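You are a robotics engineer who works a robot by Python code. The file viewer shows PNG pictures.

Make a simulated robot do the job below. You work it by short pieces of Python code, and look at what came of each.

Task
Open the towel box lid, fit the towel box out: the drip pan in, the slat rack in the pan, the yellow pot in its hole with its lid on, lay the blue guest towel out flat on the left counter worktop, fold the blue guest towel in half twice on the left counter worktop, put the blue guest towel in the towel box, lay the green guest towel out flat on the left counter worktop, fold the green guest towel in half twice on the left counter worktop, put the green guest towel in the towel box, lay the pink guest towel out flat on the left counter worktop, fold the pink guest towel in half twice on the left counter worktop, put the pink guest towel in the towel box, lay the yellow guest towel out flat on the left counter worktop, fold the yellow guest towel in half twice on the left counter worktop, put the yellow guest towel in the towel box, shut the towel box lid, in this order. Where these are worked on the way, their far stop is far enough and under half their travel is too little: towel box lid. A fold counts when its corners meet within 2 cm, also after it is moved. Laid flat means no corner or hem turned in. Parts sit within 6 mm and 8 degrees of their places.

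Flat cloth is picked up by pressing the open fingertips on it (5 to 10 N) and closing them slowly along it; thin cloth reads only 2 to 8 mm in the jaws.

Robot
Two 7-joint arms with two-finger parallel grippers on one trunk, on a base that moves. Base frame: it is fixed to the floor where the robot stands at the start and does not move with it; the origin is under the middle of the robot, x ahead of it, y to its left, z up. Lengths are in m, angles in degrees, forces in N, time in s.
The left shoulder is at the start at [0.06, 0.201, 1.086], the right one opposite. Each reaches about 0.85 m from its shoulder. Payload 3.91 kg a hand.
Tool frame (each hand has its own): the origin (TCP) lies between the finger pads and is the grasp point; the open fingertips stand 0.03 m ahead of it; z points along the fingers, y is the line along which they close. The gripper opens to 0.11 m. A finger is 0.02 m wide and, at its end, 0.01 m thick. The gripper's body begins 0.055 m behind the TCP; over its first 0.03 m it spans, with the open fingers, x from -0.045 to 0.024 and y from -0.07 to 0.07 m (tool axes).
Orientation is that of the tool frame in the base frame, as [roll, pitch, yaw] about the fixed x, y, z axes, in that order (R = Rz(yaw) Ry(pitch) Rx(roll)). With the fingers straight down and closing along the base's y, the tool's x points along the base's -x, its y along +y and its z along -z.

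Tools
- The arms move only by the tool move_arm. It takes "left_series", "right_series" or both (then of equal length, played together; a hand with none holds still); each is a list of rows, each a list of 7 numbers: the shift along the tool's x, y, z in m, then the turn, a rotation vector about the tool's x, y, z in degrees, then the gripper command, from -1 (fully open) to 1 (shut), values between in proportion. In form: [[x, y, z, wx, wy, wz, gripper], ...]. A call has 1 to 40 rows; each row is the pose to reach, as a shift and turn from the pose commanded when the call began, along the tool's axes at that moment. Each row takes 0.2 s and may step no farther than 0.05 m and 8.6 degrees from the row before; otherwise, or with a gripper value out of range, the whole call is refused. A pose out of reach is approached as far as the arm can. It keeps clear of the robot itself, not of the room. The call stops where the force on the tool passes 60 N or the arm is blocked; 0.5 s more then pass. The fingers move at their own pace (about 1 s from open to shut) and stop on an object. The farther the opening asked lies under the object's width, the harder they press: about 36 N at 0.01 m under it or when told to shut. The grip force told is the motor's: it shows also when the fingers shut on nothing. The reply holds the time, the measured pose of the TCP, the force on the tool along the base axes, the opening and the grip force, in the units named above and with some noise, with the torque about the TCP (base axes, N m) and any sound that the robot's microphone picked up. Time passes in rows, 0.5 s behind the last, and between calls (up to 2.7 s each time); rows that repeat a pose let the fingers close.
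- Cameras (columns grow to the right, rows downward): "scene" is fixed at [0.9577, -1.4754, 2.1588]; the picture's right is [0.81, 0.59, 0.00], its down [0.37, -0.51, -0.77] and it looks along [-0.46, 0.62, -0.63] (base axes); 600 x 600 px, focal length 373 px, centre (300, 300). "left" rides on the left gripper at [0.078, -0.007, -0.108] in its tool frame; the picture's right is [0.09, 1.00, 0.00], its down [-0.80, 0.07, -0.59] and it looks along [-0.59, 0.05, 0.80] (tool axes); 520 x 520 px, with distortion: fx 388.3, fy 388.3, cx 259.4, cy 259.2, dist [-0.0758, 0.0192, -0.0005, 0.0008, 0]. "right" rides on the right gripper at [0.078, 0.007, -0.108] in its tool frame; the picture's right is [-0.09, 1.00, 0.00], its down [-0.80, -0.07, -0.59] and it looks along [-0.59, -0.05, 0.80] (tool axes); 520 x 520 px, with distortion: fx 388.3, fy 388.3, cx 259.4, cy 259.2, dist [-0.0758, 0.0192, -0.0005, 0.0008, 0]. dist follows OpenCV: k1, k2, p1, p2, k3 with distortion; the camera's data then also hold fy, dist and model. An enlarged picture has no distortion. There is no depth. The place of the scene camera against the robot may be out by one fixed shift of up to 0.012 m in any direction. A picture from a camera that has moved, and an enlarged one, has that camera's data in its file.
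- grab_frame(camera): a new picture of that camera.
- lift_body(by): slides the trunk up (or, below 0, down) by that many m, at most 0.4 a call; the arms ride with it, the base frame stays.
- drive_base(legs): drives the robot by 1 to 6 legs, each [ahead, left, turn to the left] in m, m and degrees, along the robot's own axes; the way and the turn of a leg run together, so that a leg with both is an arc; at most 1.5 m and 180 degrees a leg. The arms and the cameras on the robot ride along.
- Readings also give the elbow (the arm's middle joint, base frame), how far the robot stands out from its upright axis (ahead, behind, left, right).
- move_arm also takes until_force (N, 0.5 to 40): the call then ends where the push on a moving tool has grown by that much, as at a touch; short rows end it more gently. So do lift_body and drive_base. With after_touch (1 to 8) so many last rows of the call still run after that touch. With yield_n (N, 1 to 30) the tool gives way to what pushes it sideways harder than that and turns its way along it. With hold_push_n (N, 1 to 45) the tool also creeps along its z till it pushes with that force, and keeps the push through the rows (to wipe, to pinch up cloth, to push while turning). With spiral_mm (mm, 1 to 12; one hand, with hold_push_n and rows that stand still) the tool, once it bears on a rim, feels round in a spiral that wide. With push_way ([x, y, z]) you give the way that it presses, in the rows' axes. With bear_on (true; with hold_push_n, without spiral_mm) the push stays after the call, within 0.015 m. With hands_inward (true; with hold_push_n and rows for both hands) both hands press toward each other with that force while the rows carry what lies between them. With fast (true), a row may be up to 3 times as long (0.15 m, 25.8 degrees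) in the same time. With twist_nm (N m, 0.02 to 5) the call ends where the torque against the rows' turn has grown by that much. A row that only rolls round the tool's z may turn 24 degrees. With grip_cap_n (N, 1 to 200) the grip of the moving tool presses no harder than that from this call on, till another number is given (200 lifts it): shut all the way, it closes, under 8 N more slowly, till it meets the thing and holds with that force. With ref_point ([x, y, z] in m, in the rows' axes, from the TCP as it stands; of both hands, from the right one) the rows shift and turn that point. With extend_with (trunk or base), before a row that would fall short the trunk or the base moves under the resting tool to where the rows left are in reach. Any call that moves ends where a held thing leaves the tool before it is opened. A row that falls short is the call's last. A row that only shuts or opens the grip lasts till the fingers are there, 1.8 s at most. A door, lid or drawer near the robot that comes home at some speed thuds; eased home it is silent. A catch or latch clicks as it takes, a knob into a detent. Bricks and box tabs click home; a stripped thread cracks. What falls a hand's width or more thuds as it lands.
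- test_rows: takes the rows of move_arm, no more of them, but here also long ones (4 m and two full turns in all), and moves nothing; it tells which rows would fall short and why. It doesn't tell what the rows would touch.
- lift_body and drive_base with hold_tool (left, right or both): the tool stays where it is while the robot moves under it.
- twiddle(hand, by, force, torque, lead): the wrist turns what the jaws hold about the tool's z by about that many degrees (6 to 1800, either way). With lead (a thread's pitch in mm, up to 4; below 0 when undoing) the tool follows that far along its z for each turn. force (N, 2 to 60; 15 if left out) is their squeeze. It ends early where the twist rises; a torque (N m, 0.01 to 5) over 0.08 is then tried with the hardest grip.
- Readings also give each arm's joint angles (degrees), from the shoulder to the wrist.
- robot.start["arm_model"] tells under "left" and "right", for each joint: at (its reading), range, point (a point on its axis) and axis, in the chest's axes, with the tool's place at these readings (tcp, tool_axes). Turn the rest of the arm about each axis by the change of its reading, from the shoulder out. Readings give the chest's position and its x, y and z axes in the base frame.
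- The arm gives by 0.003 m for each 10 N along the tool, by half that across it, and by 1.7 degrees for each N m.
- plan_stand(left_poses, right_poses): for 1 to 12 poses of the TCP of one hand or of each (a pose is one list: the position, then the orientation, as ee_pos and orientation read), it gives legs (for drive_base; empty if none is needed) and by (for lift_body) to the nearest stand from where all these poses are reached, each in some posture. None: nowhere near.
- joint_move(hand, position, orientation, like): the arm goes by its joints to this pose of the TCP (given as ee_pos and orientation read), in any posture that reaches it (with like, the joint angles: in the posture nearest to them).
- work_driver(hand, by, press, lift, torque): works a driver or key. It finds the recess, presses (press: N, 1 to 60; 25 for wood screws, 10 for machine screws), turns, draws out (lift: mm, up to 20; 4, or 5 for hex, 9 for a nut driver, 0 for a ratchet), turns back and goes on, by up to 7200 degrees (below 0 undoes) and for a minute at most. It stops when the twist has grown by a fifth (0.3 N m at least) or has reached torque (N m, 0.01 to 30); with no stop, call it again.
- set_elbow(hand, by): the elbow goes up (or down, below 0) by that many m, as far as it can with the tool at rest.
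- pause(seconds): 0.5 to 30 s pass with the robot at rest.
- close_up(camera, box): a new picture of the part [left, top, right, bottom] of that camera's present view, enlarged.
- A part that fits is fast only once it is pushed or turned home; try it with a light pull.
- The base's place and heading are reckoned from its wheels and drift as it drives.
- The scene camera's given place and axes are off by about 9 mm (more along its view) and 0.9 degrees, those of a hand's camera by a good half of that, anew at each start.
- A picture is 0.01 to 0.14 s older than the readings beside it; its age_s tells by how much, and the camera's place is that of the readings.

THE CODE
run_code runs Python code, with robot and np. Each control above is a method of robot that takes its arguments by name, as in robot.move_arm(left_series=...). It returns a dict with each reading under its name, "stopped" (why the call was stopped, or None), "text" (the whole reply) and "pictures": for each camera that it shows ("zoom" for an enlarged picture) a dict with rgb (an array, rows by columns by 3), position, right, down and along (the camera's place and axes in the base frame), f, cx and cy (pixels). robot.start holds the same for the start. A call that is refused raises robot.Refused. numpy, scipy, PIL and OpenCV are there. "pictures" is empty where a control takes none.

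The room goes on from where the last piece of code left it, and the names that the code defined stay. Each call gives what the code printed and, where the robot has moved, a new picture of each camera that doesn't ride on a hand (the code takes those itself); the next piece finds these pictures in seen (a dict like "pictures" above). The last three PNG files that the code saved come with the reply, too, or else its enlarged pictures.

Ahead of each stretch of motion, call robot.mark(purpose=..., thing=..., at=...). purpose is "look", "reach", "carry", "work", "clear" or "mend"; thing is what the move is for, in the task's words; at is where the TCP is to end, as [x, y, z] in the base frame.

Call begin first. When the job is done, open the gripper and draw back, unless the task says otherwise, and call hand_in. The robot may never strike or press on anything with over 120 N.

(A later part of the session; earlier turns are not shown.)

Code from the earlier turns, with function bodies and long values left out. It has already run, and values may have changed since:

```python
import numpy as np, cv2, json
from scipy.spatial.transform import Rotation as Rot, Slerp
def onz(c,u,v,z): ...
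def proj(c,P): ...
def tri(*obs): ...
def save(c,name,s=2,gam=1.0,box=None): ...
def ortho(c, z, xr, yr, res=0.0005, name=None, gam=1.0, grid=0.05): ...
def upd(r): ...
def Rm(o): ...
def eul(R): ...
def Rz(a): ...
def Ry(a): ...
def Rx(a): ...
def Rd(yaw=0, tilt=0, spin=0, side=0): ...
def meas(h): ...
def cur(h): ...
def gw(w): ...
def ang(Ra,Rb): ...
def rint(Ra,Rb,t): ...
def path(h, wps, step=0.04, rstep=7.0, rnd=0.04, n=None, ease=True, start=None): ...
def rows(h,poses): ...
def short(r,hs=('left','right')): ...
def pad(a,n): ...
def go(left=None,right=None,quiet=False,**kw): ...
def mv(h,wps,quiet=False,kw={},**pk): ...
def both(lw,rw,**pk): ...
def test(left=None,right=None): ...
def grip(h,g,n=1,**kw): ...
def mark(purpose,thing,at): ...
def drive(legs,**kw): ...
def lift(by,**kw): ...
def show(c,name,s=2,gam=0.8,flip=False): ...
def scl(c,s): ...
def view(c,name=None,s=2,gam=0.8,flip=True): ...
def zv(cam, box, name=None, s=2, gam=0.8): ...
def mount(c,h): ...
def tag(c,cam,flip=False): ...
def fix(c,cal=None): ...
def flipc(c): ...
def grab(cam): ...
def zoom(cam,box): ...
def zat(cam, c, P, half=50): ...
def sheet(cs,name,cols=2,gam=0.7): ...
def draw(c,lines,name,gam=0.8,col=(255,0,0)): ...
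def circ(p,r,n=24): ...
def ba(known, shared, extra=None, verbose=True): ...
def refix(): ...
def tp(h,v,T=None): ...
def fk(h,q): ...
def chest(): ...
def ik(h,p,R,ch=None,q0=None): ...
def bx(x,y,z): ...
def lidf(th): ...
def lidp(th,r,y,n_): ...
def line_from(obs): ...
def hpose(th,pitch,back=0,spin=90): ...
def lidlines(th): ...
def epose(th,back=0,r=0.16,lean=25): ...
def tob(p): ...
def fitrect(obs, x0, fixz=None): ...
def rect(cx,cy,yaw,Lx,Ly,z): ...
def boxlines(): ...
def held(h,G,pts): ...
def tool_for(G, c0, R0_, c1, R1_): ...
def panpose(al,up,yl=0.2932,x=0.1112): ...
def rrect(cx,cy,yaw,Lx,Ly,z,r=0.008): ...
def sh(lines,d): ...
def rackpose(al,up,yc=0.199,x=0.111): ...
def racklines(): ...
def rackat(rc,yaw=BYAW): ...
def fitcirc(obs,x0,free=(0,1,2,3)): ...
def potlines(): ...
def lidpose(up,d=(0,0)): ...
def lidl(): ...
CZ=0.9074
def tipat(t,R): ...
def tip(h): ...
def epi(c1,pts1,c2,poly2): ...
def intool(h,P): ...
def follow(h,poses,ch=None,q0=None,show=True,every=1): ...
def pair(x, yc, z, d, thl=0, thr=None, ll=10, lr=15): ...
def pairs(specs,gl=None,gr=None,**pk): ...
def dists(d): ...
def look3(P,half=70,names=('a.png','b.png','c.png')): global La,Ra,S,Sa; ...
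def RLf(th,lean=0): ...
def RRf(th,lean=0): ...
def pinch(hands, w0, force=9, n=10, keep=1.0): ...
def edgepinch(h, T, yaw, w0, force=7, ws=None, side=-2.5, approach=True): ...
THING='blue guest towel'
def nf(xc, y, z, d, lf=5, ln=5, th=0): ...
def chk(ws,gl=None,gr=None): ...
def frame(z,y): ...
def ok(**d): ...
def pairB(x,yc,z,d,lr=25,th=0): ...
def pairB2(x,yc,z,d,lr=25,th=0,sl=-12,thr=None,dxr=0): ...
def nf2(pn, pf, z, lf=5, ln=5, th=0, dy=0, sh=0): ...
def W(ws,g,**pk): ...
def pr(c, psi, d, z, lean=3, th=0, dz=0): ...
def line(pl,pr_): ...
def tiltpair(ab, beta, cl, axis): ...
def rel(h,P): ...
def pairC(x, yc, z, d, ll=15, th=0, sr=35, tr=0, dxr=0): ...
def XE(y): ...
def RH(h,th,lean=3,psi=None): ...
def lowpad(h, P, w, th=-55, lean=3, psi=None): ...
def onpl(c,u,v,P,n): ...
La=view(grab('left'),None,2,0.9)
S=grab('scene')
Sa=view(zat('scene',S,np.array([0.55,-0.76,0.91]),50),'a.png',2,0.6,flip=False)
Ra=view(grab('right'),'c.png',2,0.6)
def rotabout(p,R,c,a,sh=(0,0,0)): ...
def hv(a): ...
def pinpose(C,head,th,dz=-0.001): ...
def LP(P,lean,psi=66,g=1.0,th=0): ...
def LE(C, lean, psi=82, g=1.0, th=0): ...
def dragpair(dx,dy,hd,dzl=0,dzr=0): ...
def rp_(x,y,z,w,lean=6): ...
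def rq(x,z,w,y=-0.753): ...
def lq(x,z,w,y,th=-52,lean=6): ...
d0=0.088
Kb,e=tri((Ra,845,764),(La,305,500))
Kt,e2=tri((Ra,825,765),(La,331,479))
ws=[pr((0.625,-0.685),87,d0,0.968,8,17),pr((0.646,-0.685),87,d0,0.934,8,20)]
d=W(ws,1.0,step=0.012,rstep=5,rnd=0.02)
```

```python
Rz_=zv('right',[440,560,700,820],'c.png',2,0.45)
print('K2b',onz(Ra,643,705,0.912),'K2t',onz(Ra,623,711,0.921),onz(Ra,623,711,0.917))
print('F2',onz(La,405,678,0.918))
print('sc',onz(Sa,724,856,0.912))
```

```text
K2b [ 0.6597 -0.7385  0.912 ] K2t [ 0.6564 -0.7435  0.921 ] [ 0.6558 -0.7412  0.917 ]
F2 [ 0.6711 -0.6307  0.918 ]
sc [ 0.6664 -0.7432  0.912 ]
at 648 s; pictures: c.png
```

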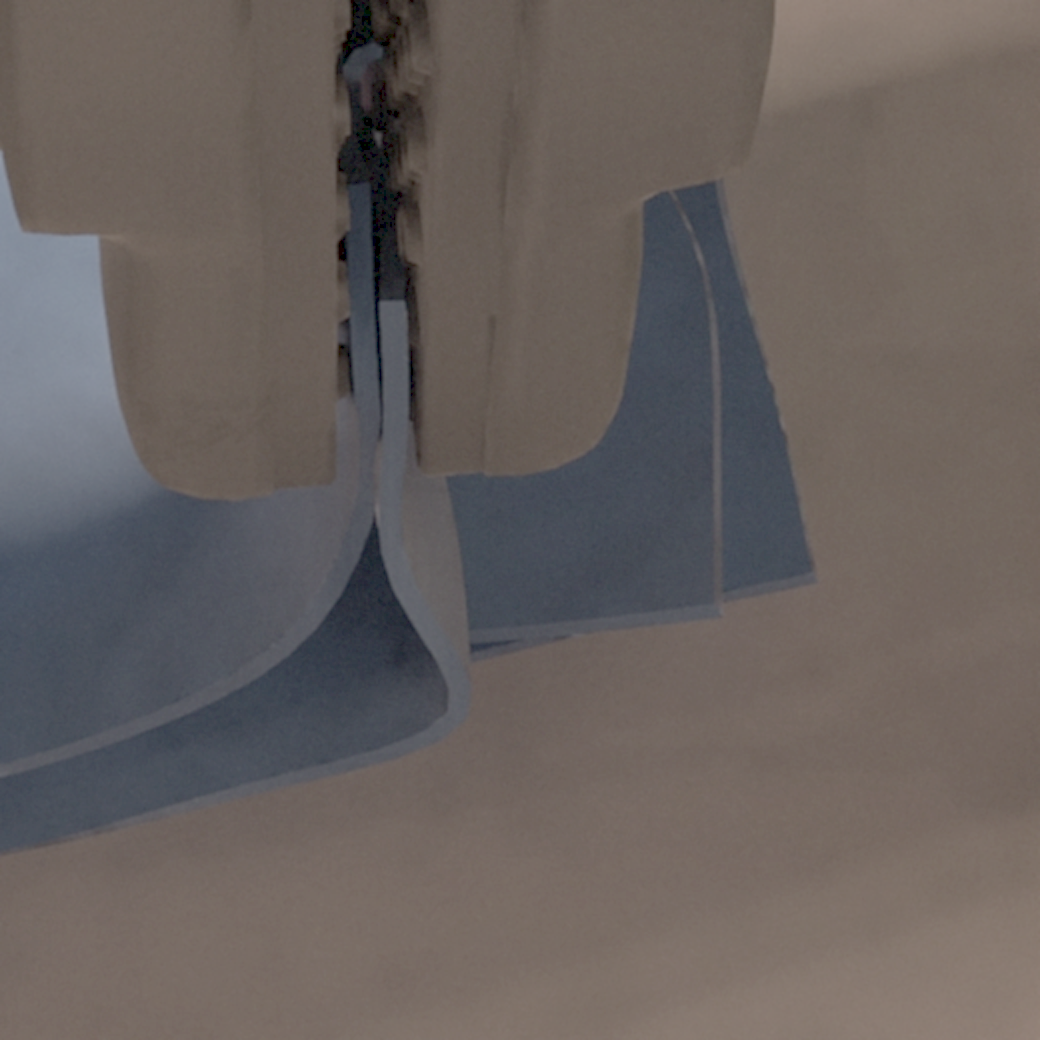

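```python
w1=pr((0.654,-0.685),87,d0,0.934,8,15); w2=pr((0.656,-0.685),87,d0+0.01,0.975,8,10)
lp=path('left',[w1[0]+(gw(0.026),)],n=3); rp=path('right',[w1[1]+(gw(0.026),)],n=3)
lp+= [lp[-1]]*2; rp+=[rp[-1]]*2
Rt=Rd(-183,0)
lw=[w2[0]+(gw(0.03),),(tipat([0.625,-0.645,0.99],Rd(-110,3)),Rd(-110,3),gw(0.045)),(tipat([0.603,-0.684,0.965],Rt),Rt,gw(0.055))]
rw=[w2[1]+(gw(0.03),),lowpad('right',[0.56,-0.80,0.975],0.04,-15,8),lowpad('right',[0.47,-0.80,0.96],0.05,-45,6)]
l2=path('left',lw,start=lp[-1],step=0.03,rstep=7.5,rnd=0.02); r2=path('right',rw,start=rp[-1],step=0.03,rstep=7.5,rnd=0.02)
print(len(l2),len(r2))
lp+=l2; rp+=r2; n=max(len(lp),len(rp))
if ok(left=pad(lp,n),right=pad(rp,n)):
    mark('clear',THING,lw[-1][0]); go(left=lp,right=rp)
    look3(np.array([0.60,-0.70,0.92]),45)
```

```text
16 11
every row is in reach
t=653.2 stop=None
 l p=[0.6033, -0.6852, 0.9952] o=[-180.0, 0.2, -3.0] F=[0.0, -0.3, -0.1] M=[0.04, -0.01, 0.01] w=0.0554 gf=0.0 q=[-18.2, 61.9, 25.8, 59.7, -40.2, 77.9, -133.0]
 r p=[0.4658, -0.8022, 0.9999] o=[-135.1, 4.0, -88.5] F=[1.2, 0.5, -0.3] M=[-0.06, 0.11, -0.06] w=0.0500 gf=0.1 q=[-57.3, 18.9, -56.7, 141.1, -2.6, -15.9, -88.7]
  >> left joints allow a turn about the tool's z of: [40.0, -340.0] | right joints allow a turn about the tool's z of: [320.0, -170.0]
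at 653 s; pictures: scene, a.png, b.png, c.png
```

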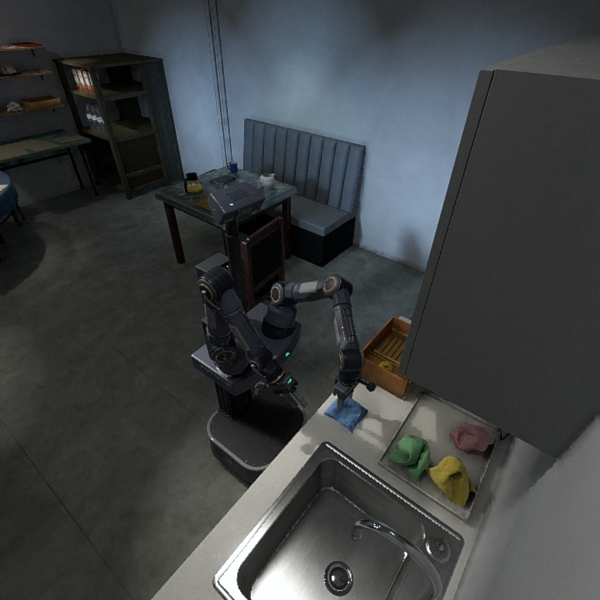

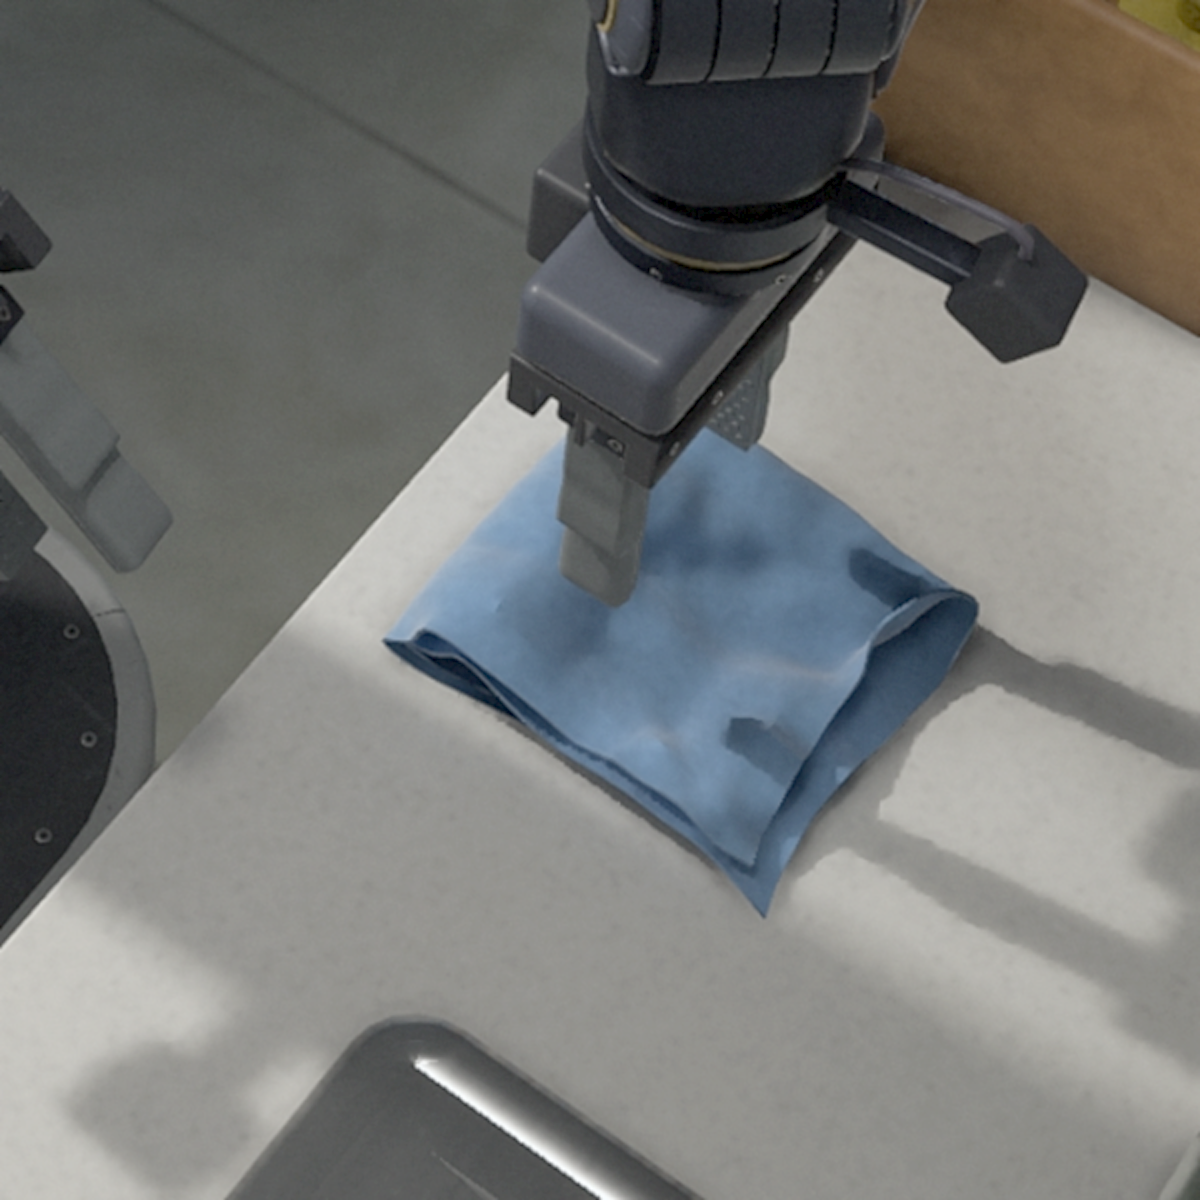

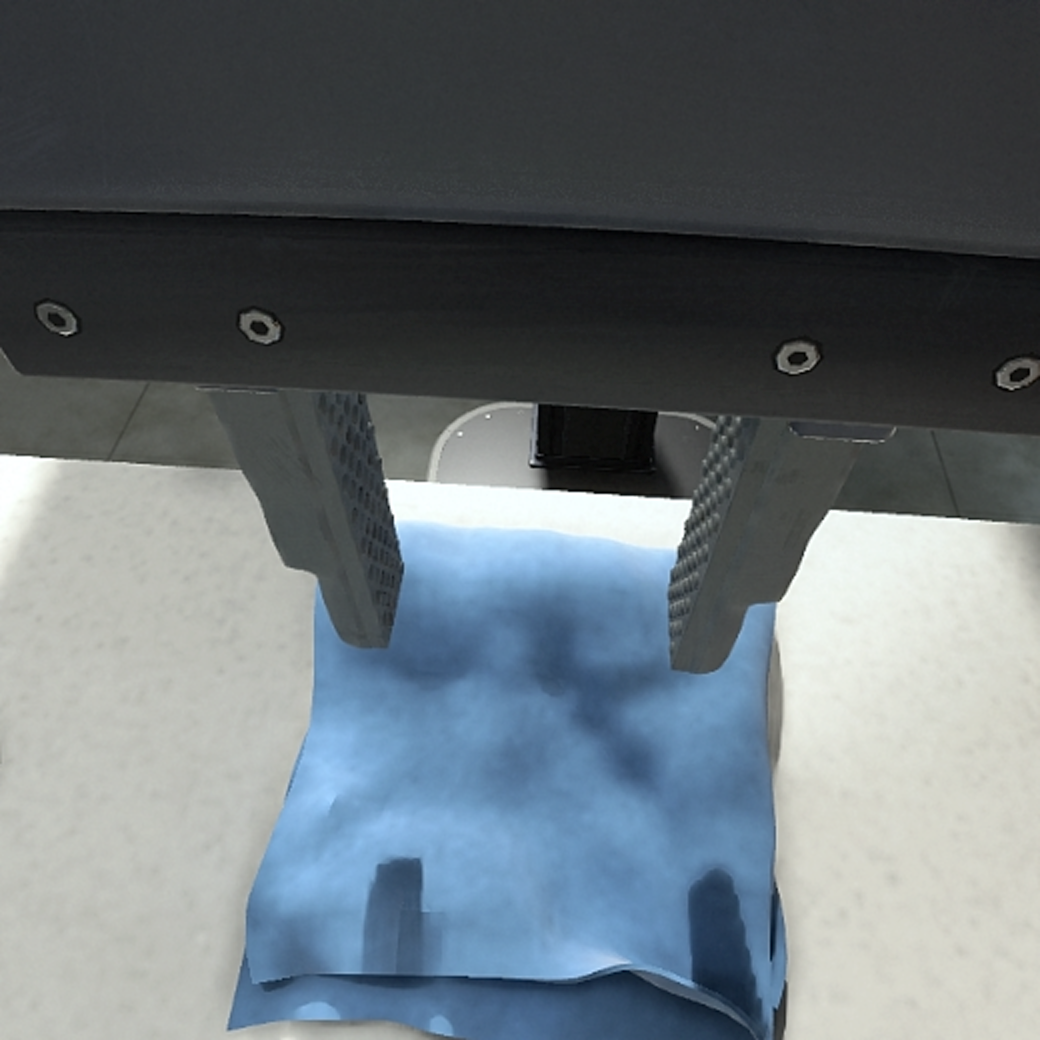

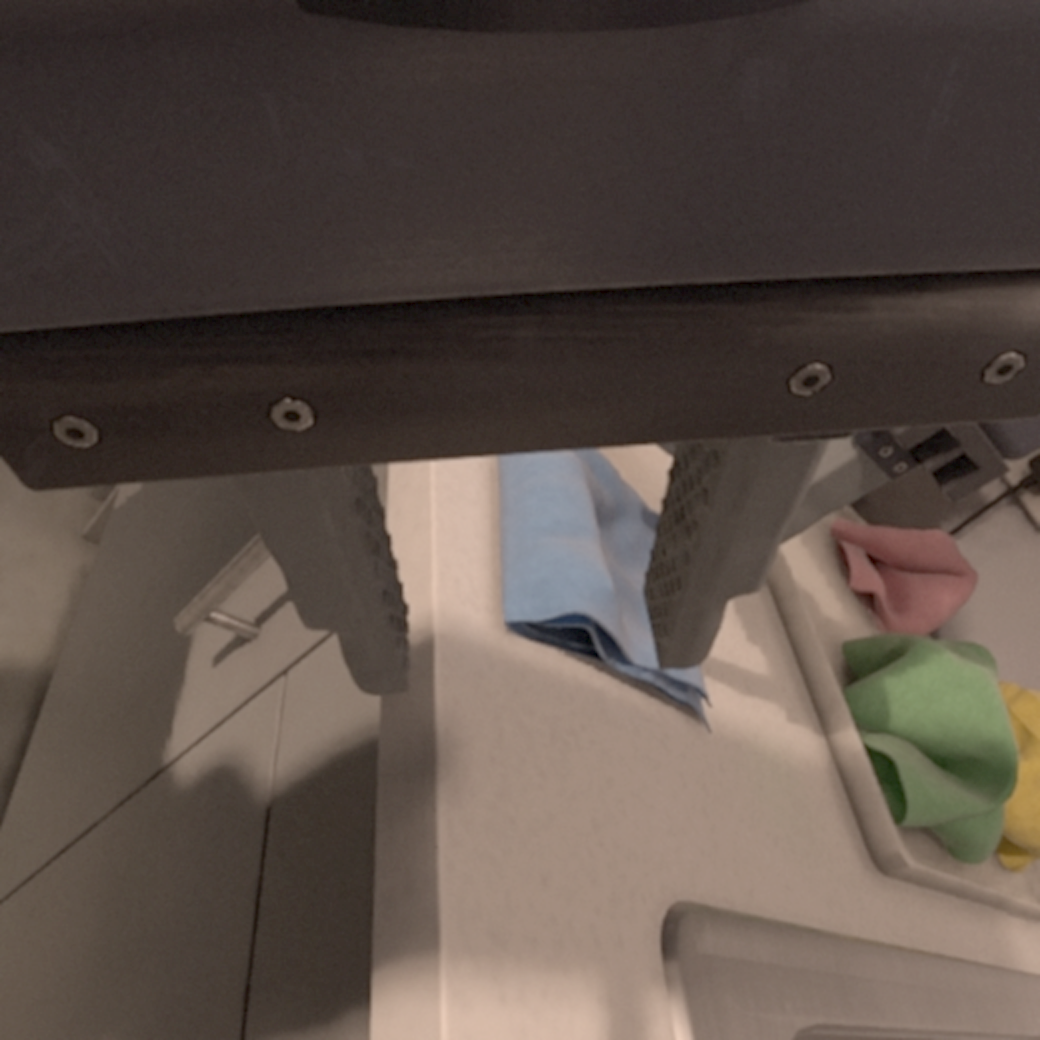

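```python
Rz_=zv('right',[620,620,780,780],'c.png',2,0.5)
Lz=zv('left',[180,880,340,1040],'b.png',2,0.8)
Sz=view(zat('scene',S,np.array([0.665,-0.74,0.915]),12),'a.png',2,0.5,flip=False)
```

```text
at 653 s; pictures: c.png, b.png, a.png
```

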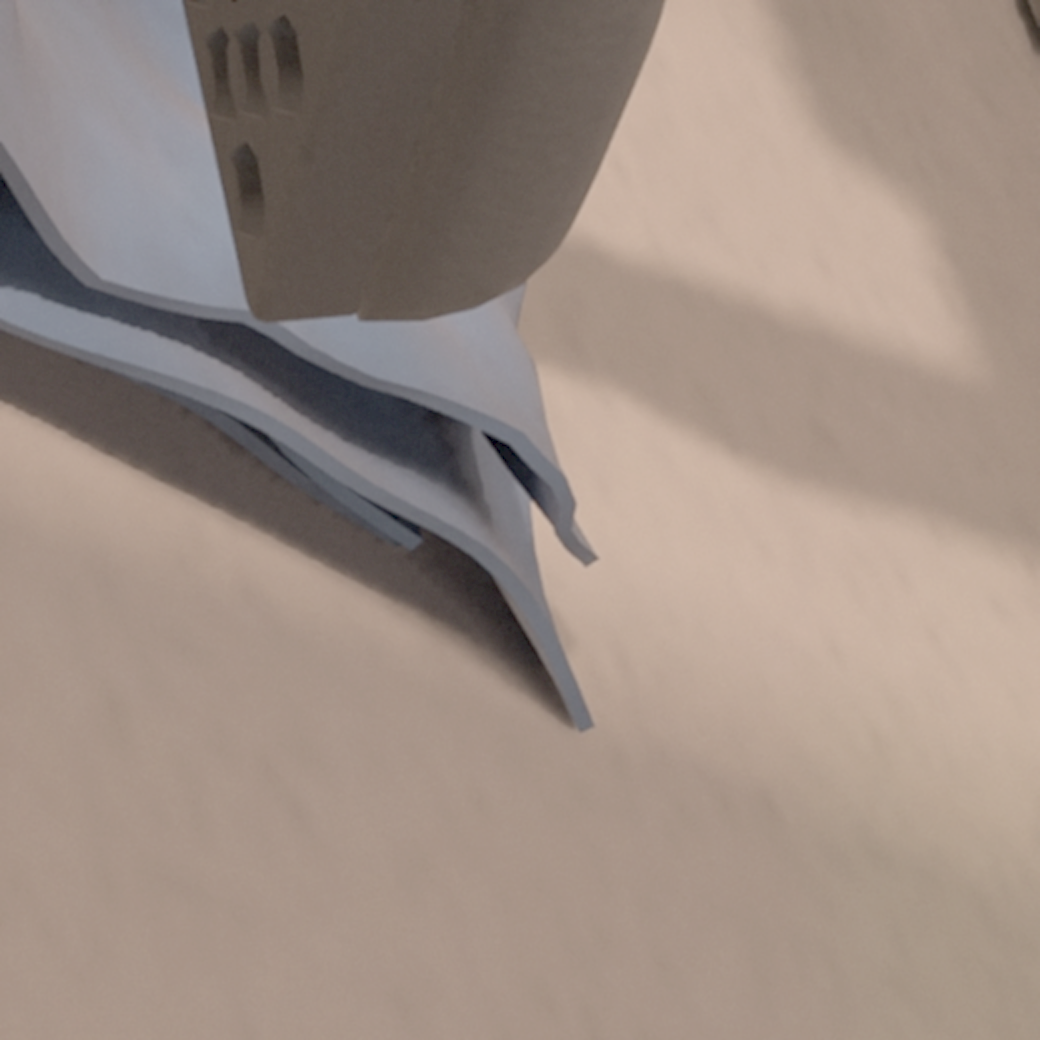

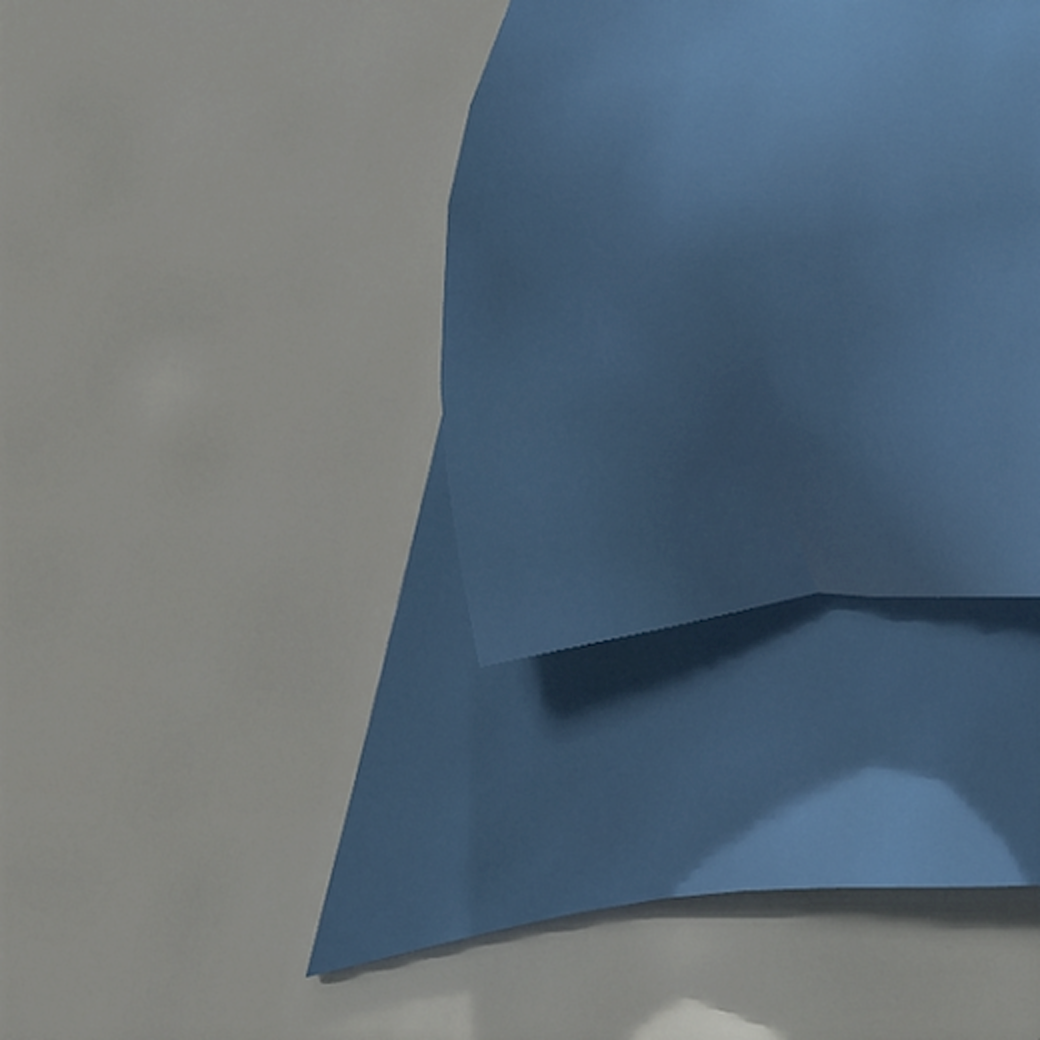

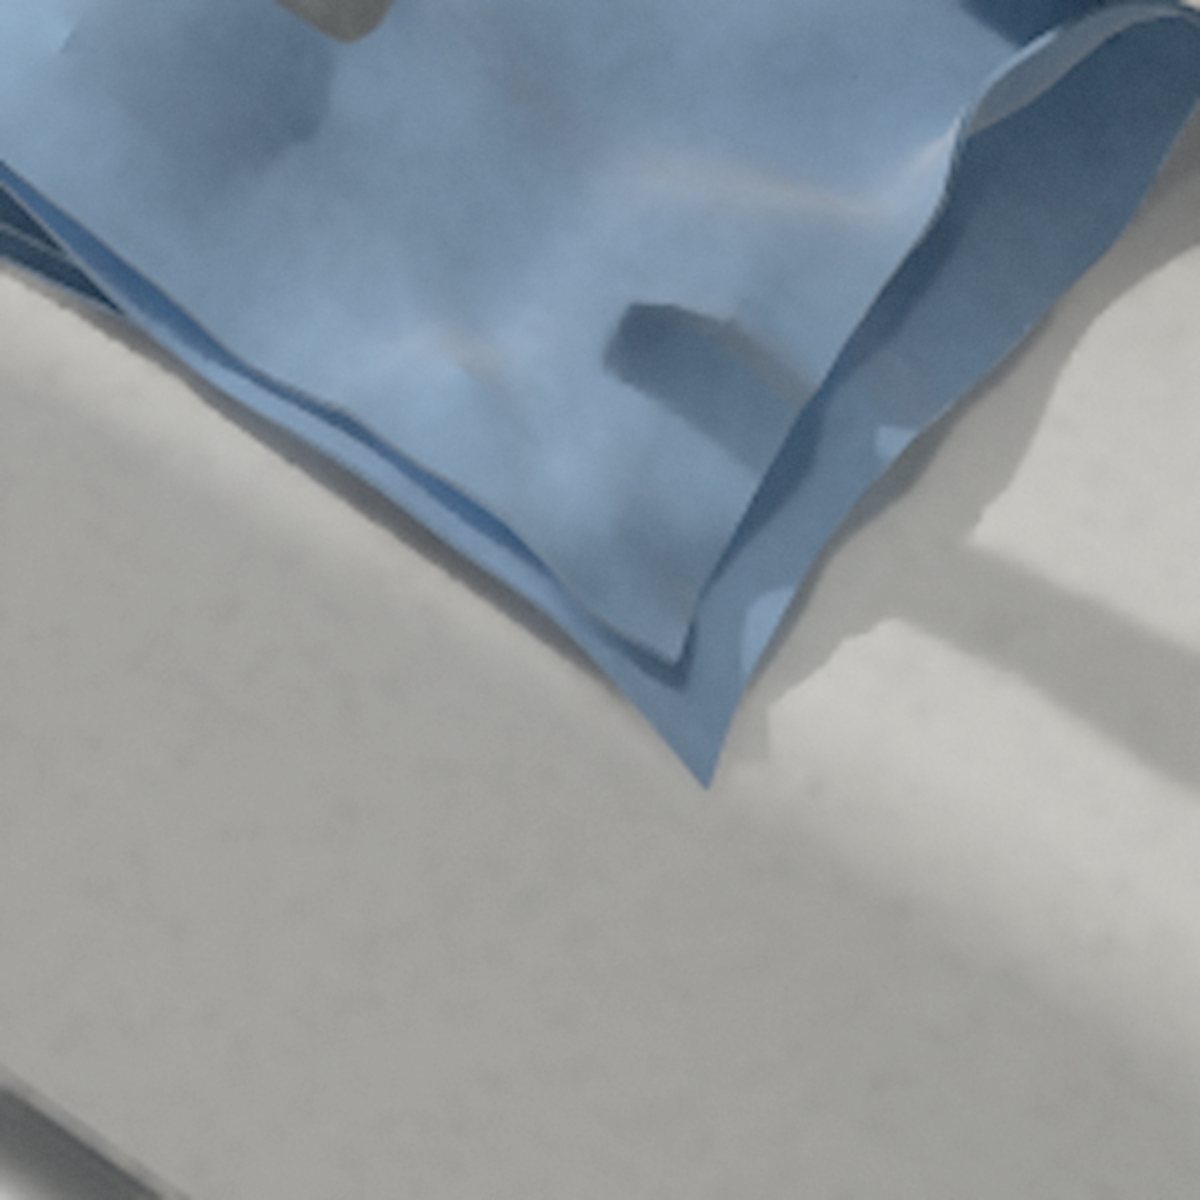

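```python
A,e=tri((Rz_,592,562),(Lz,481,666)); B,e2=tri((Rz_,587,728),(Lz,306,976)); D=onz(Rz_,417,543,0.9115)
print(A,e,B,e2,D, np.linalg.norm(B-D),np.linalg.norm(A-D),np.linalg.norm(A-B))
print(proj(Rz_,[0.656,-0.742,0.914]),proj(Rz_,[0.6597,-0.7385,0.912]))
```

```text
[ 0.6673 -0.7414  0.9209] [0.001, 0.001] [ 0.6759 -0.7477  0.9123] [0.001, 0.001] [ 0.6609 -0.7365  0.9115] 0.018792095272882704 0.012402596238362481 0.013747461684556114
[425.1658 583.7557] [420.3381 561.925 ]
at 653 s; pictures: none, as the robot has not moved
```

```python
cP=np.array([0.609,-0.687,0]); w=gw(0.055)
def TW(c,yaw,z,g=w): 
    R=Rd(yaw,0); return (tipat([c[0],c[1],z],R),R,g)
mark('work',THING,TW([0.556,-0.66],1,0.914)[0])
go(left=path('left',[TW(cP,-183,0.926)],step=0.02),quiet=True)
go(left=path('left',[TW(cP,-183,CZ+0.002)],n=6),until_force=3.0)
zt=tip('left')[2]; print(zt)
```

```text
t=656.5 stop=stopped in row 6 (left hand): the force on the tool changed by as much as was asked; the commanded pose now lies on the row's line, as far along as the tool got
 l p=[0.6089, -0.6881, 0.945] o=[-180.0, 0.3, -2.9] F=[0.1, 0.3, 1.7] M=[-0.03, -0.05, 0.03] w=0.0544 gf=0.2 q=[-17.2, 66.4, 24.3, 60.2, -41.6, 72.7, -132.5]
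  >> left joints allow a turn about the tool's z of: [40.0, -340.0] | stopped in row 6 (left hand): the force on the tool changed by as much as was asked; the commanded pose now lies on the row's line, as far along as the tool got
0.9150004112325771
at 657 s; pictures: scene
```

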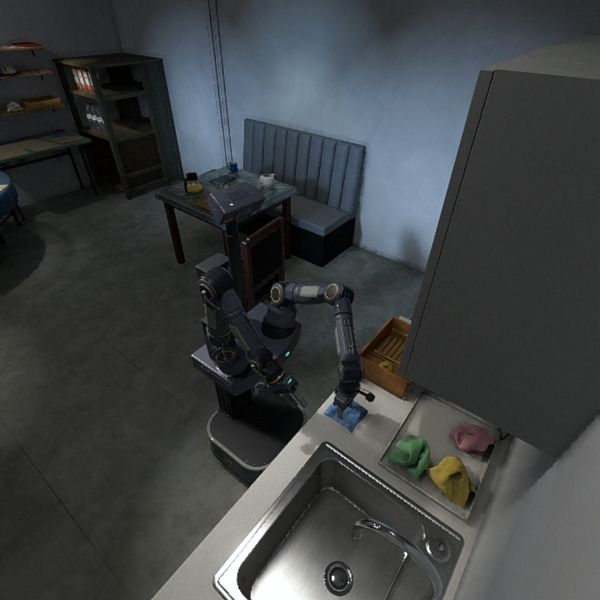

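```python
z=0.9142
lw=[TW(cP,-180,z),TW(cP+[0,0.008,0],-120,z),TW(cP+[-0.003,0.018,0],-55,z),TW([0.585,-0.662],-15,z),TW([0.556,-0.66],1,z)]
p=path('left',lw,step=0.014,rstep=7.8,rnd=0.01)
if ok(left=p):
    go(left=p)
    look3(np.array([0.56,-0.67,0.92]),45)
```

```text
left hand would fall short: row 24, 25 (row 24: joint 7 at its end (1 is at the shoulder); short by 0.004 m and 120.0 degrees; another posture of the arm reaches the last pose; with extend_with the robot looks for a place from which the rows are in reach)
at 657 s; pictures: scene
```

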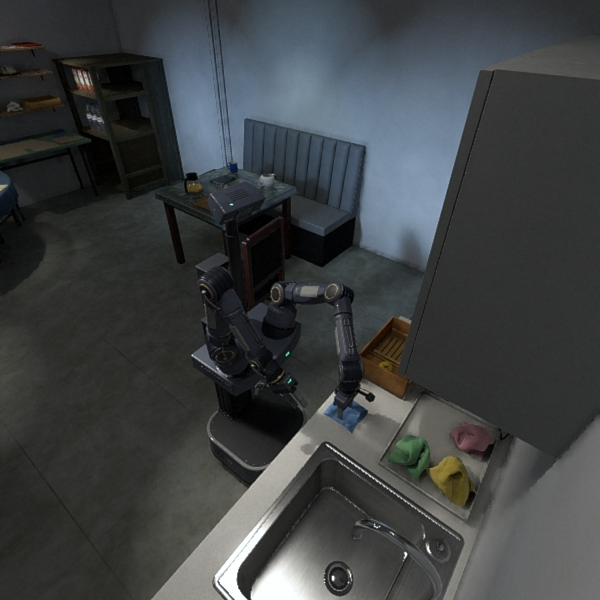

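```python
def rows(h,poses):
    p0,R0_=cur(h); out=[]; prev=np.zeros(3)
    for p,R,g in poses:
        v=Rot.from_matrix(R0_.T@R).as_rotvec(degrees=True); a=np.linalg.norm(v)
        if a>90:
            v2=v*(1-360/a)
            if np.linalg.norm(v2-prev)<np.linalg.norm(v-prev): v=v2
        prev=v; out.append([float(x) for x in np.r_[R0_.T@(p-p0),v,g]])
    return out
if ok(left=p):
    go(left=p)
    look3(np.array([0.56,-0.67,0.92]),45)
```

```text
every row is in reach
t=662.0 stop=None
 l p=[0.5558, -0.6595, 0.9444] o=[179.7, 0.5, -179.0] F=[0.5, -0.5, 2.7] M=[0.12, -0.06, -0.01] w=0.0544 gf=0.1 q=[-37.4, 55.4, -13.5, 79.3, -8.5, 55.9, 36.9]
  >> left joints allow a turn about the tool's z of: [240.0, -170.0]
at 662 s; pictures: scene, a.png, b.png, c.png
```

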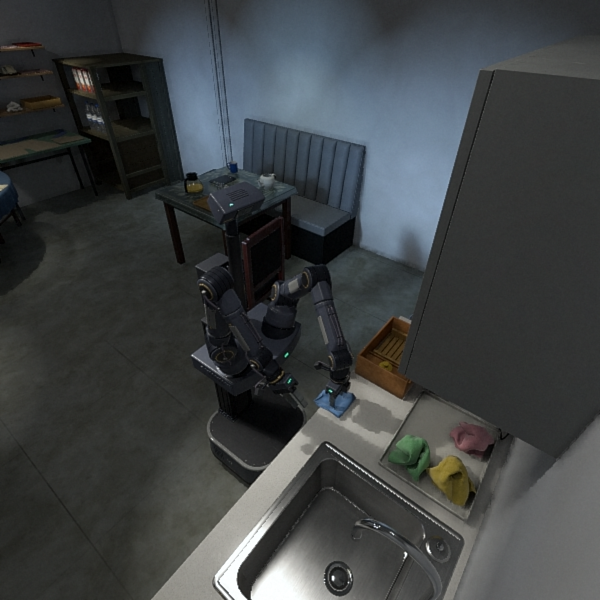

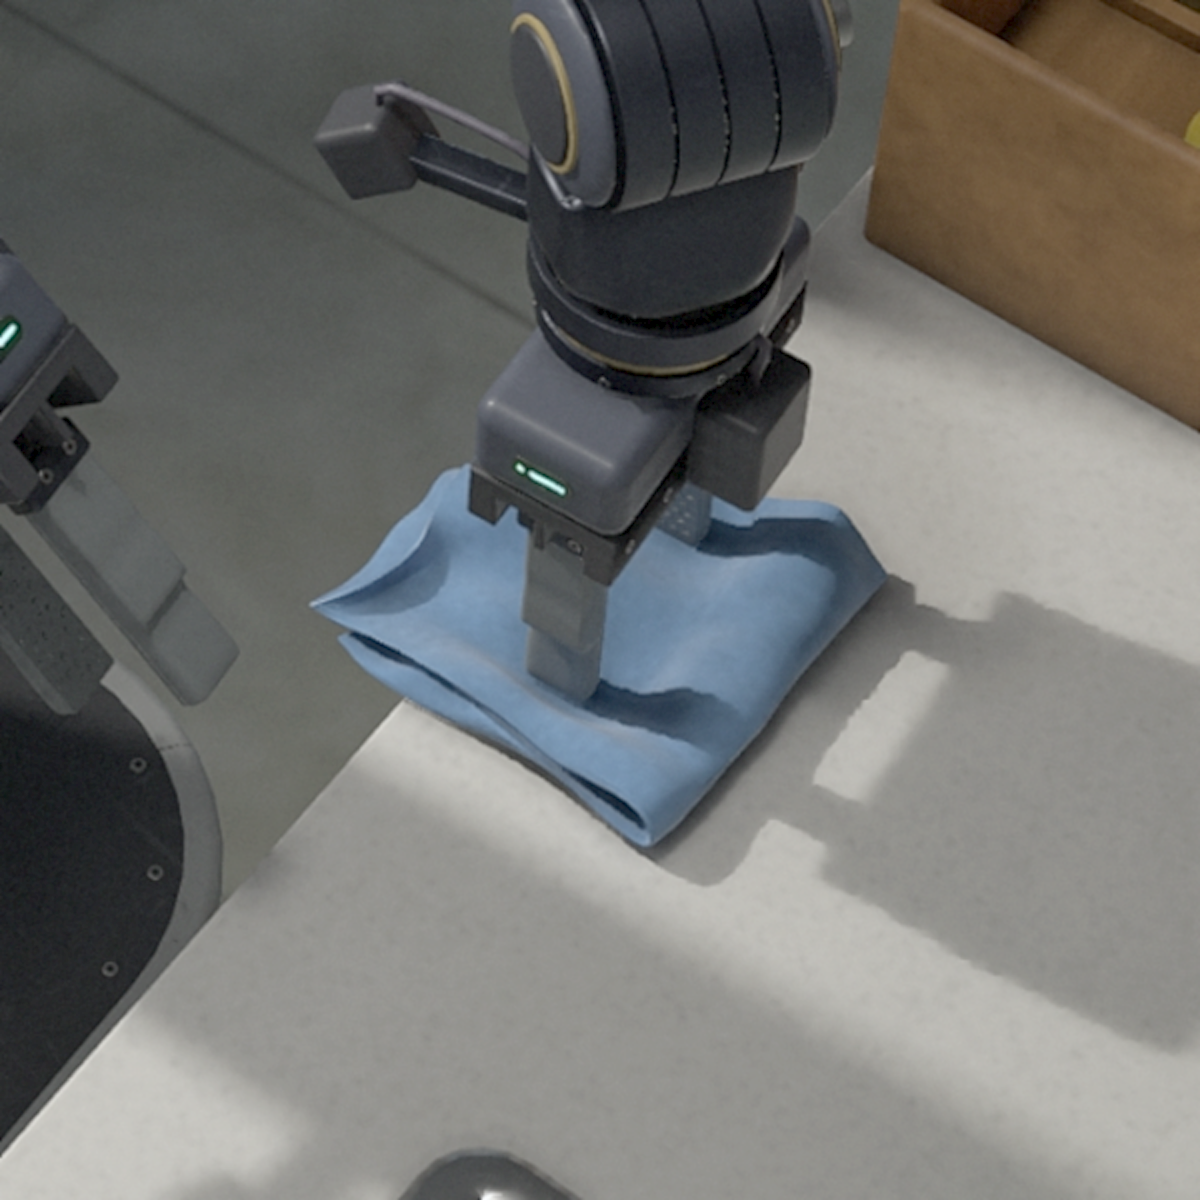

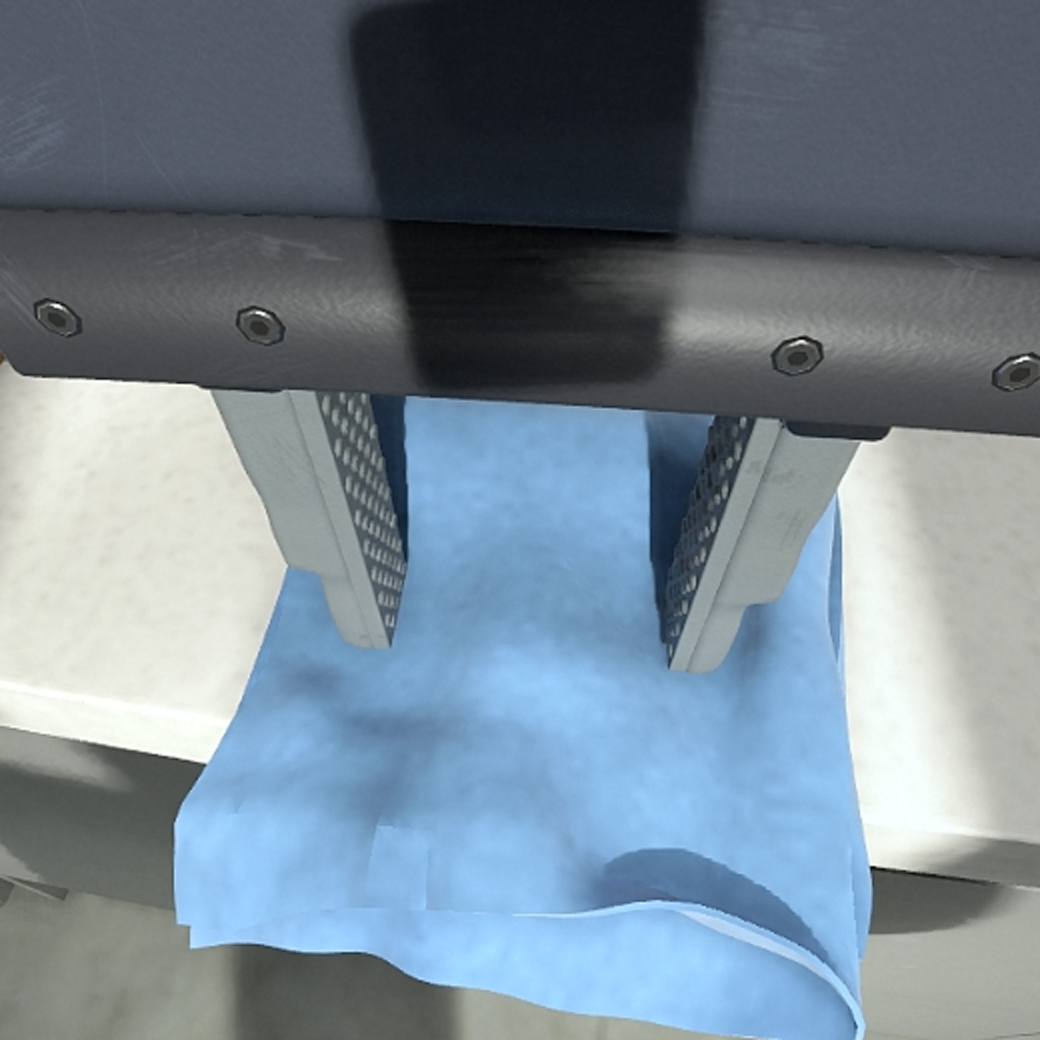

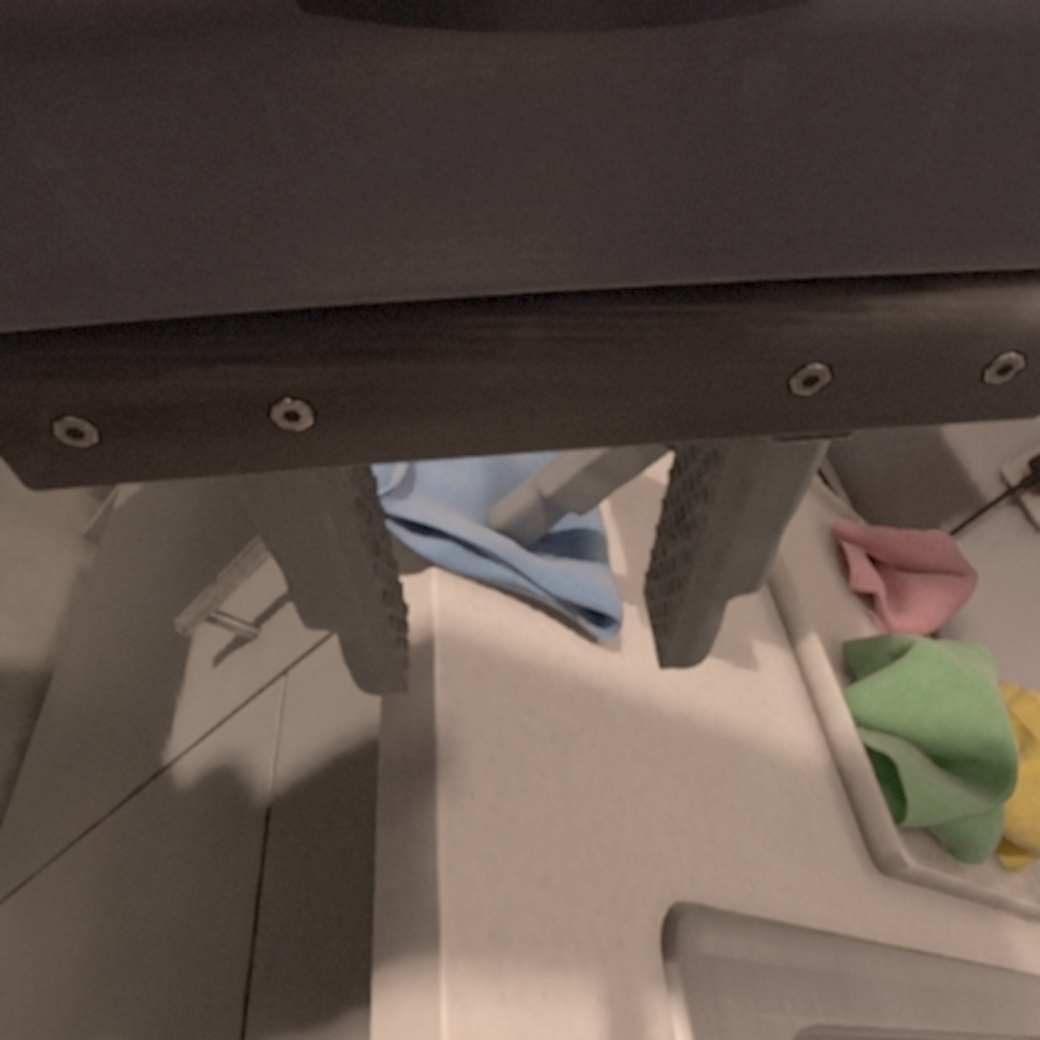

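```python
R1=Rd(-25,8); 
lw=[TW([0.556,-0.66],0,0.945),(tipat([0.52,-0.635,0.965],RH('left',-15,5,130)),RH('left',-15,5,130),gw(0.05)),lq(0.448,0.93,0.05,-0.608,-48,6),lq(0.450,0.878,0.05,-0.608)]
rw=[rq(0.455,0.93,0.05,-0.74),rq(0.452,0.882,0.05,-0.708)]
lp=path('left',lw,step=0.03,rstep=7.5,rnd=0.02); rp=path('right',rw,n=len(lp),rnd=0.02)
if ok(left=lp,right=rp):
    mark('reach',THING,lw[-1][0]); go(left=lp,right=rp)
    look3(np.array([0.54,-0.66,0.92]),40)
```

```text
every row is in reach
t=666.5 stop=None
 l p=[0.4425, -0.6035, 0.9152] o=[127.8, 3.8, 82.8] F=[0.0, 0.1, -0.5] M=[0.0, -0.04, -0.01] w=0.0515 gf=0.1 q=[-44.5, 51.7, -4.8, 138.2, -138.3, 56.4, 81.2]
 r p=[0.4437, -0.7095, 0.9215] o=[-128.2, 3.4, -88.2] F=[1.0, 0.3, -0.5] M=[-0.03, 0.06, -0.05] w=0.0500 gf=0.0 q=[-59.0, 53.6, -35.9, 145.1, 16.1, -48.9, -71.4]
  >> left joints allow a turn about the tool's z of: [20.0, -160.0] | right joints allow a turn about the tool's z of: [360.0, -60.0]
at 667 s; pictures: scene, a.png, b.png, c.png
```

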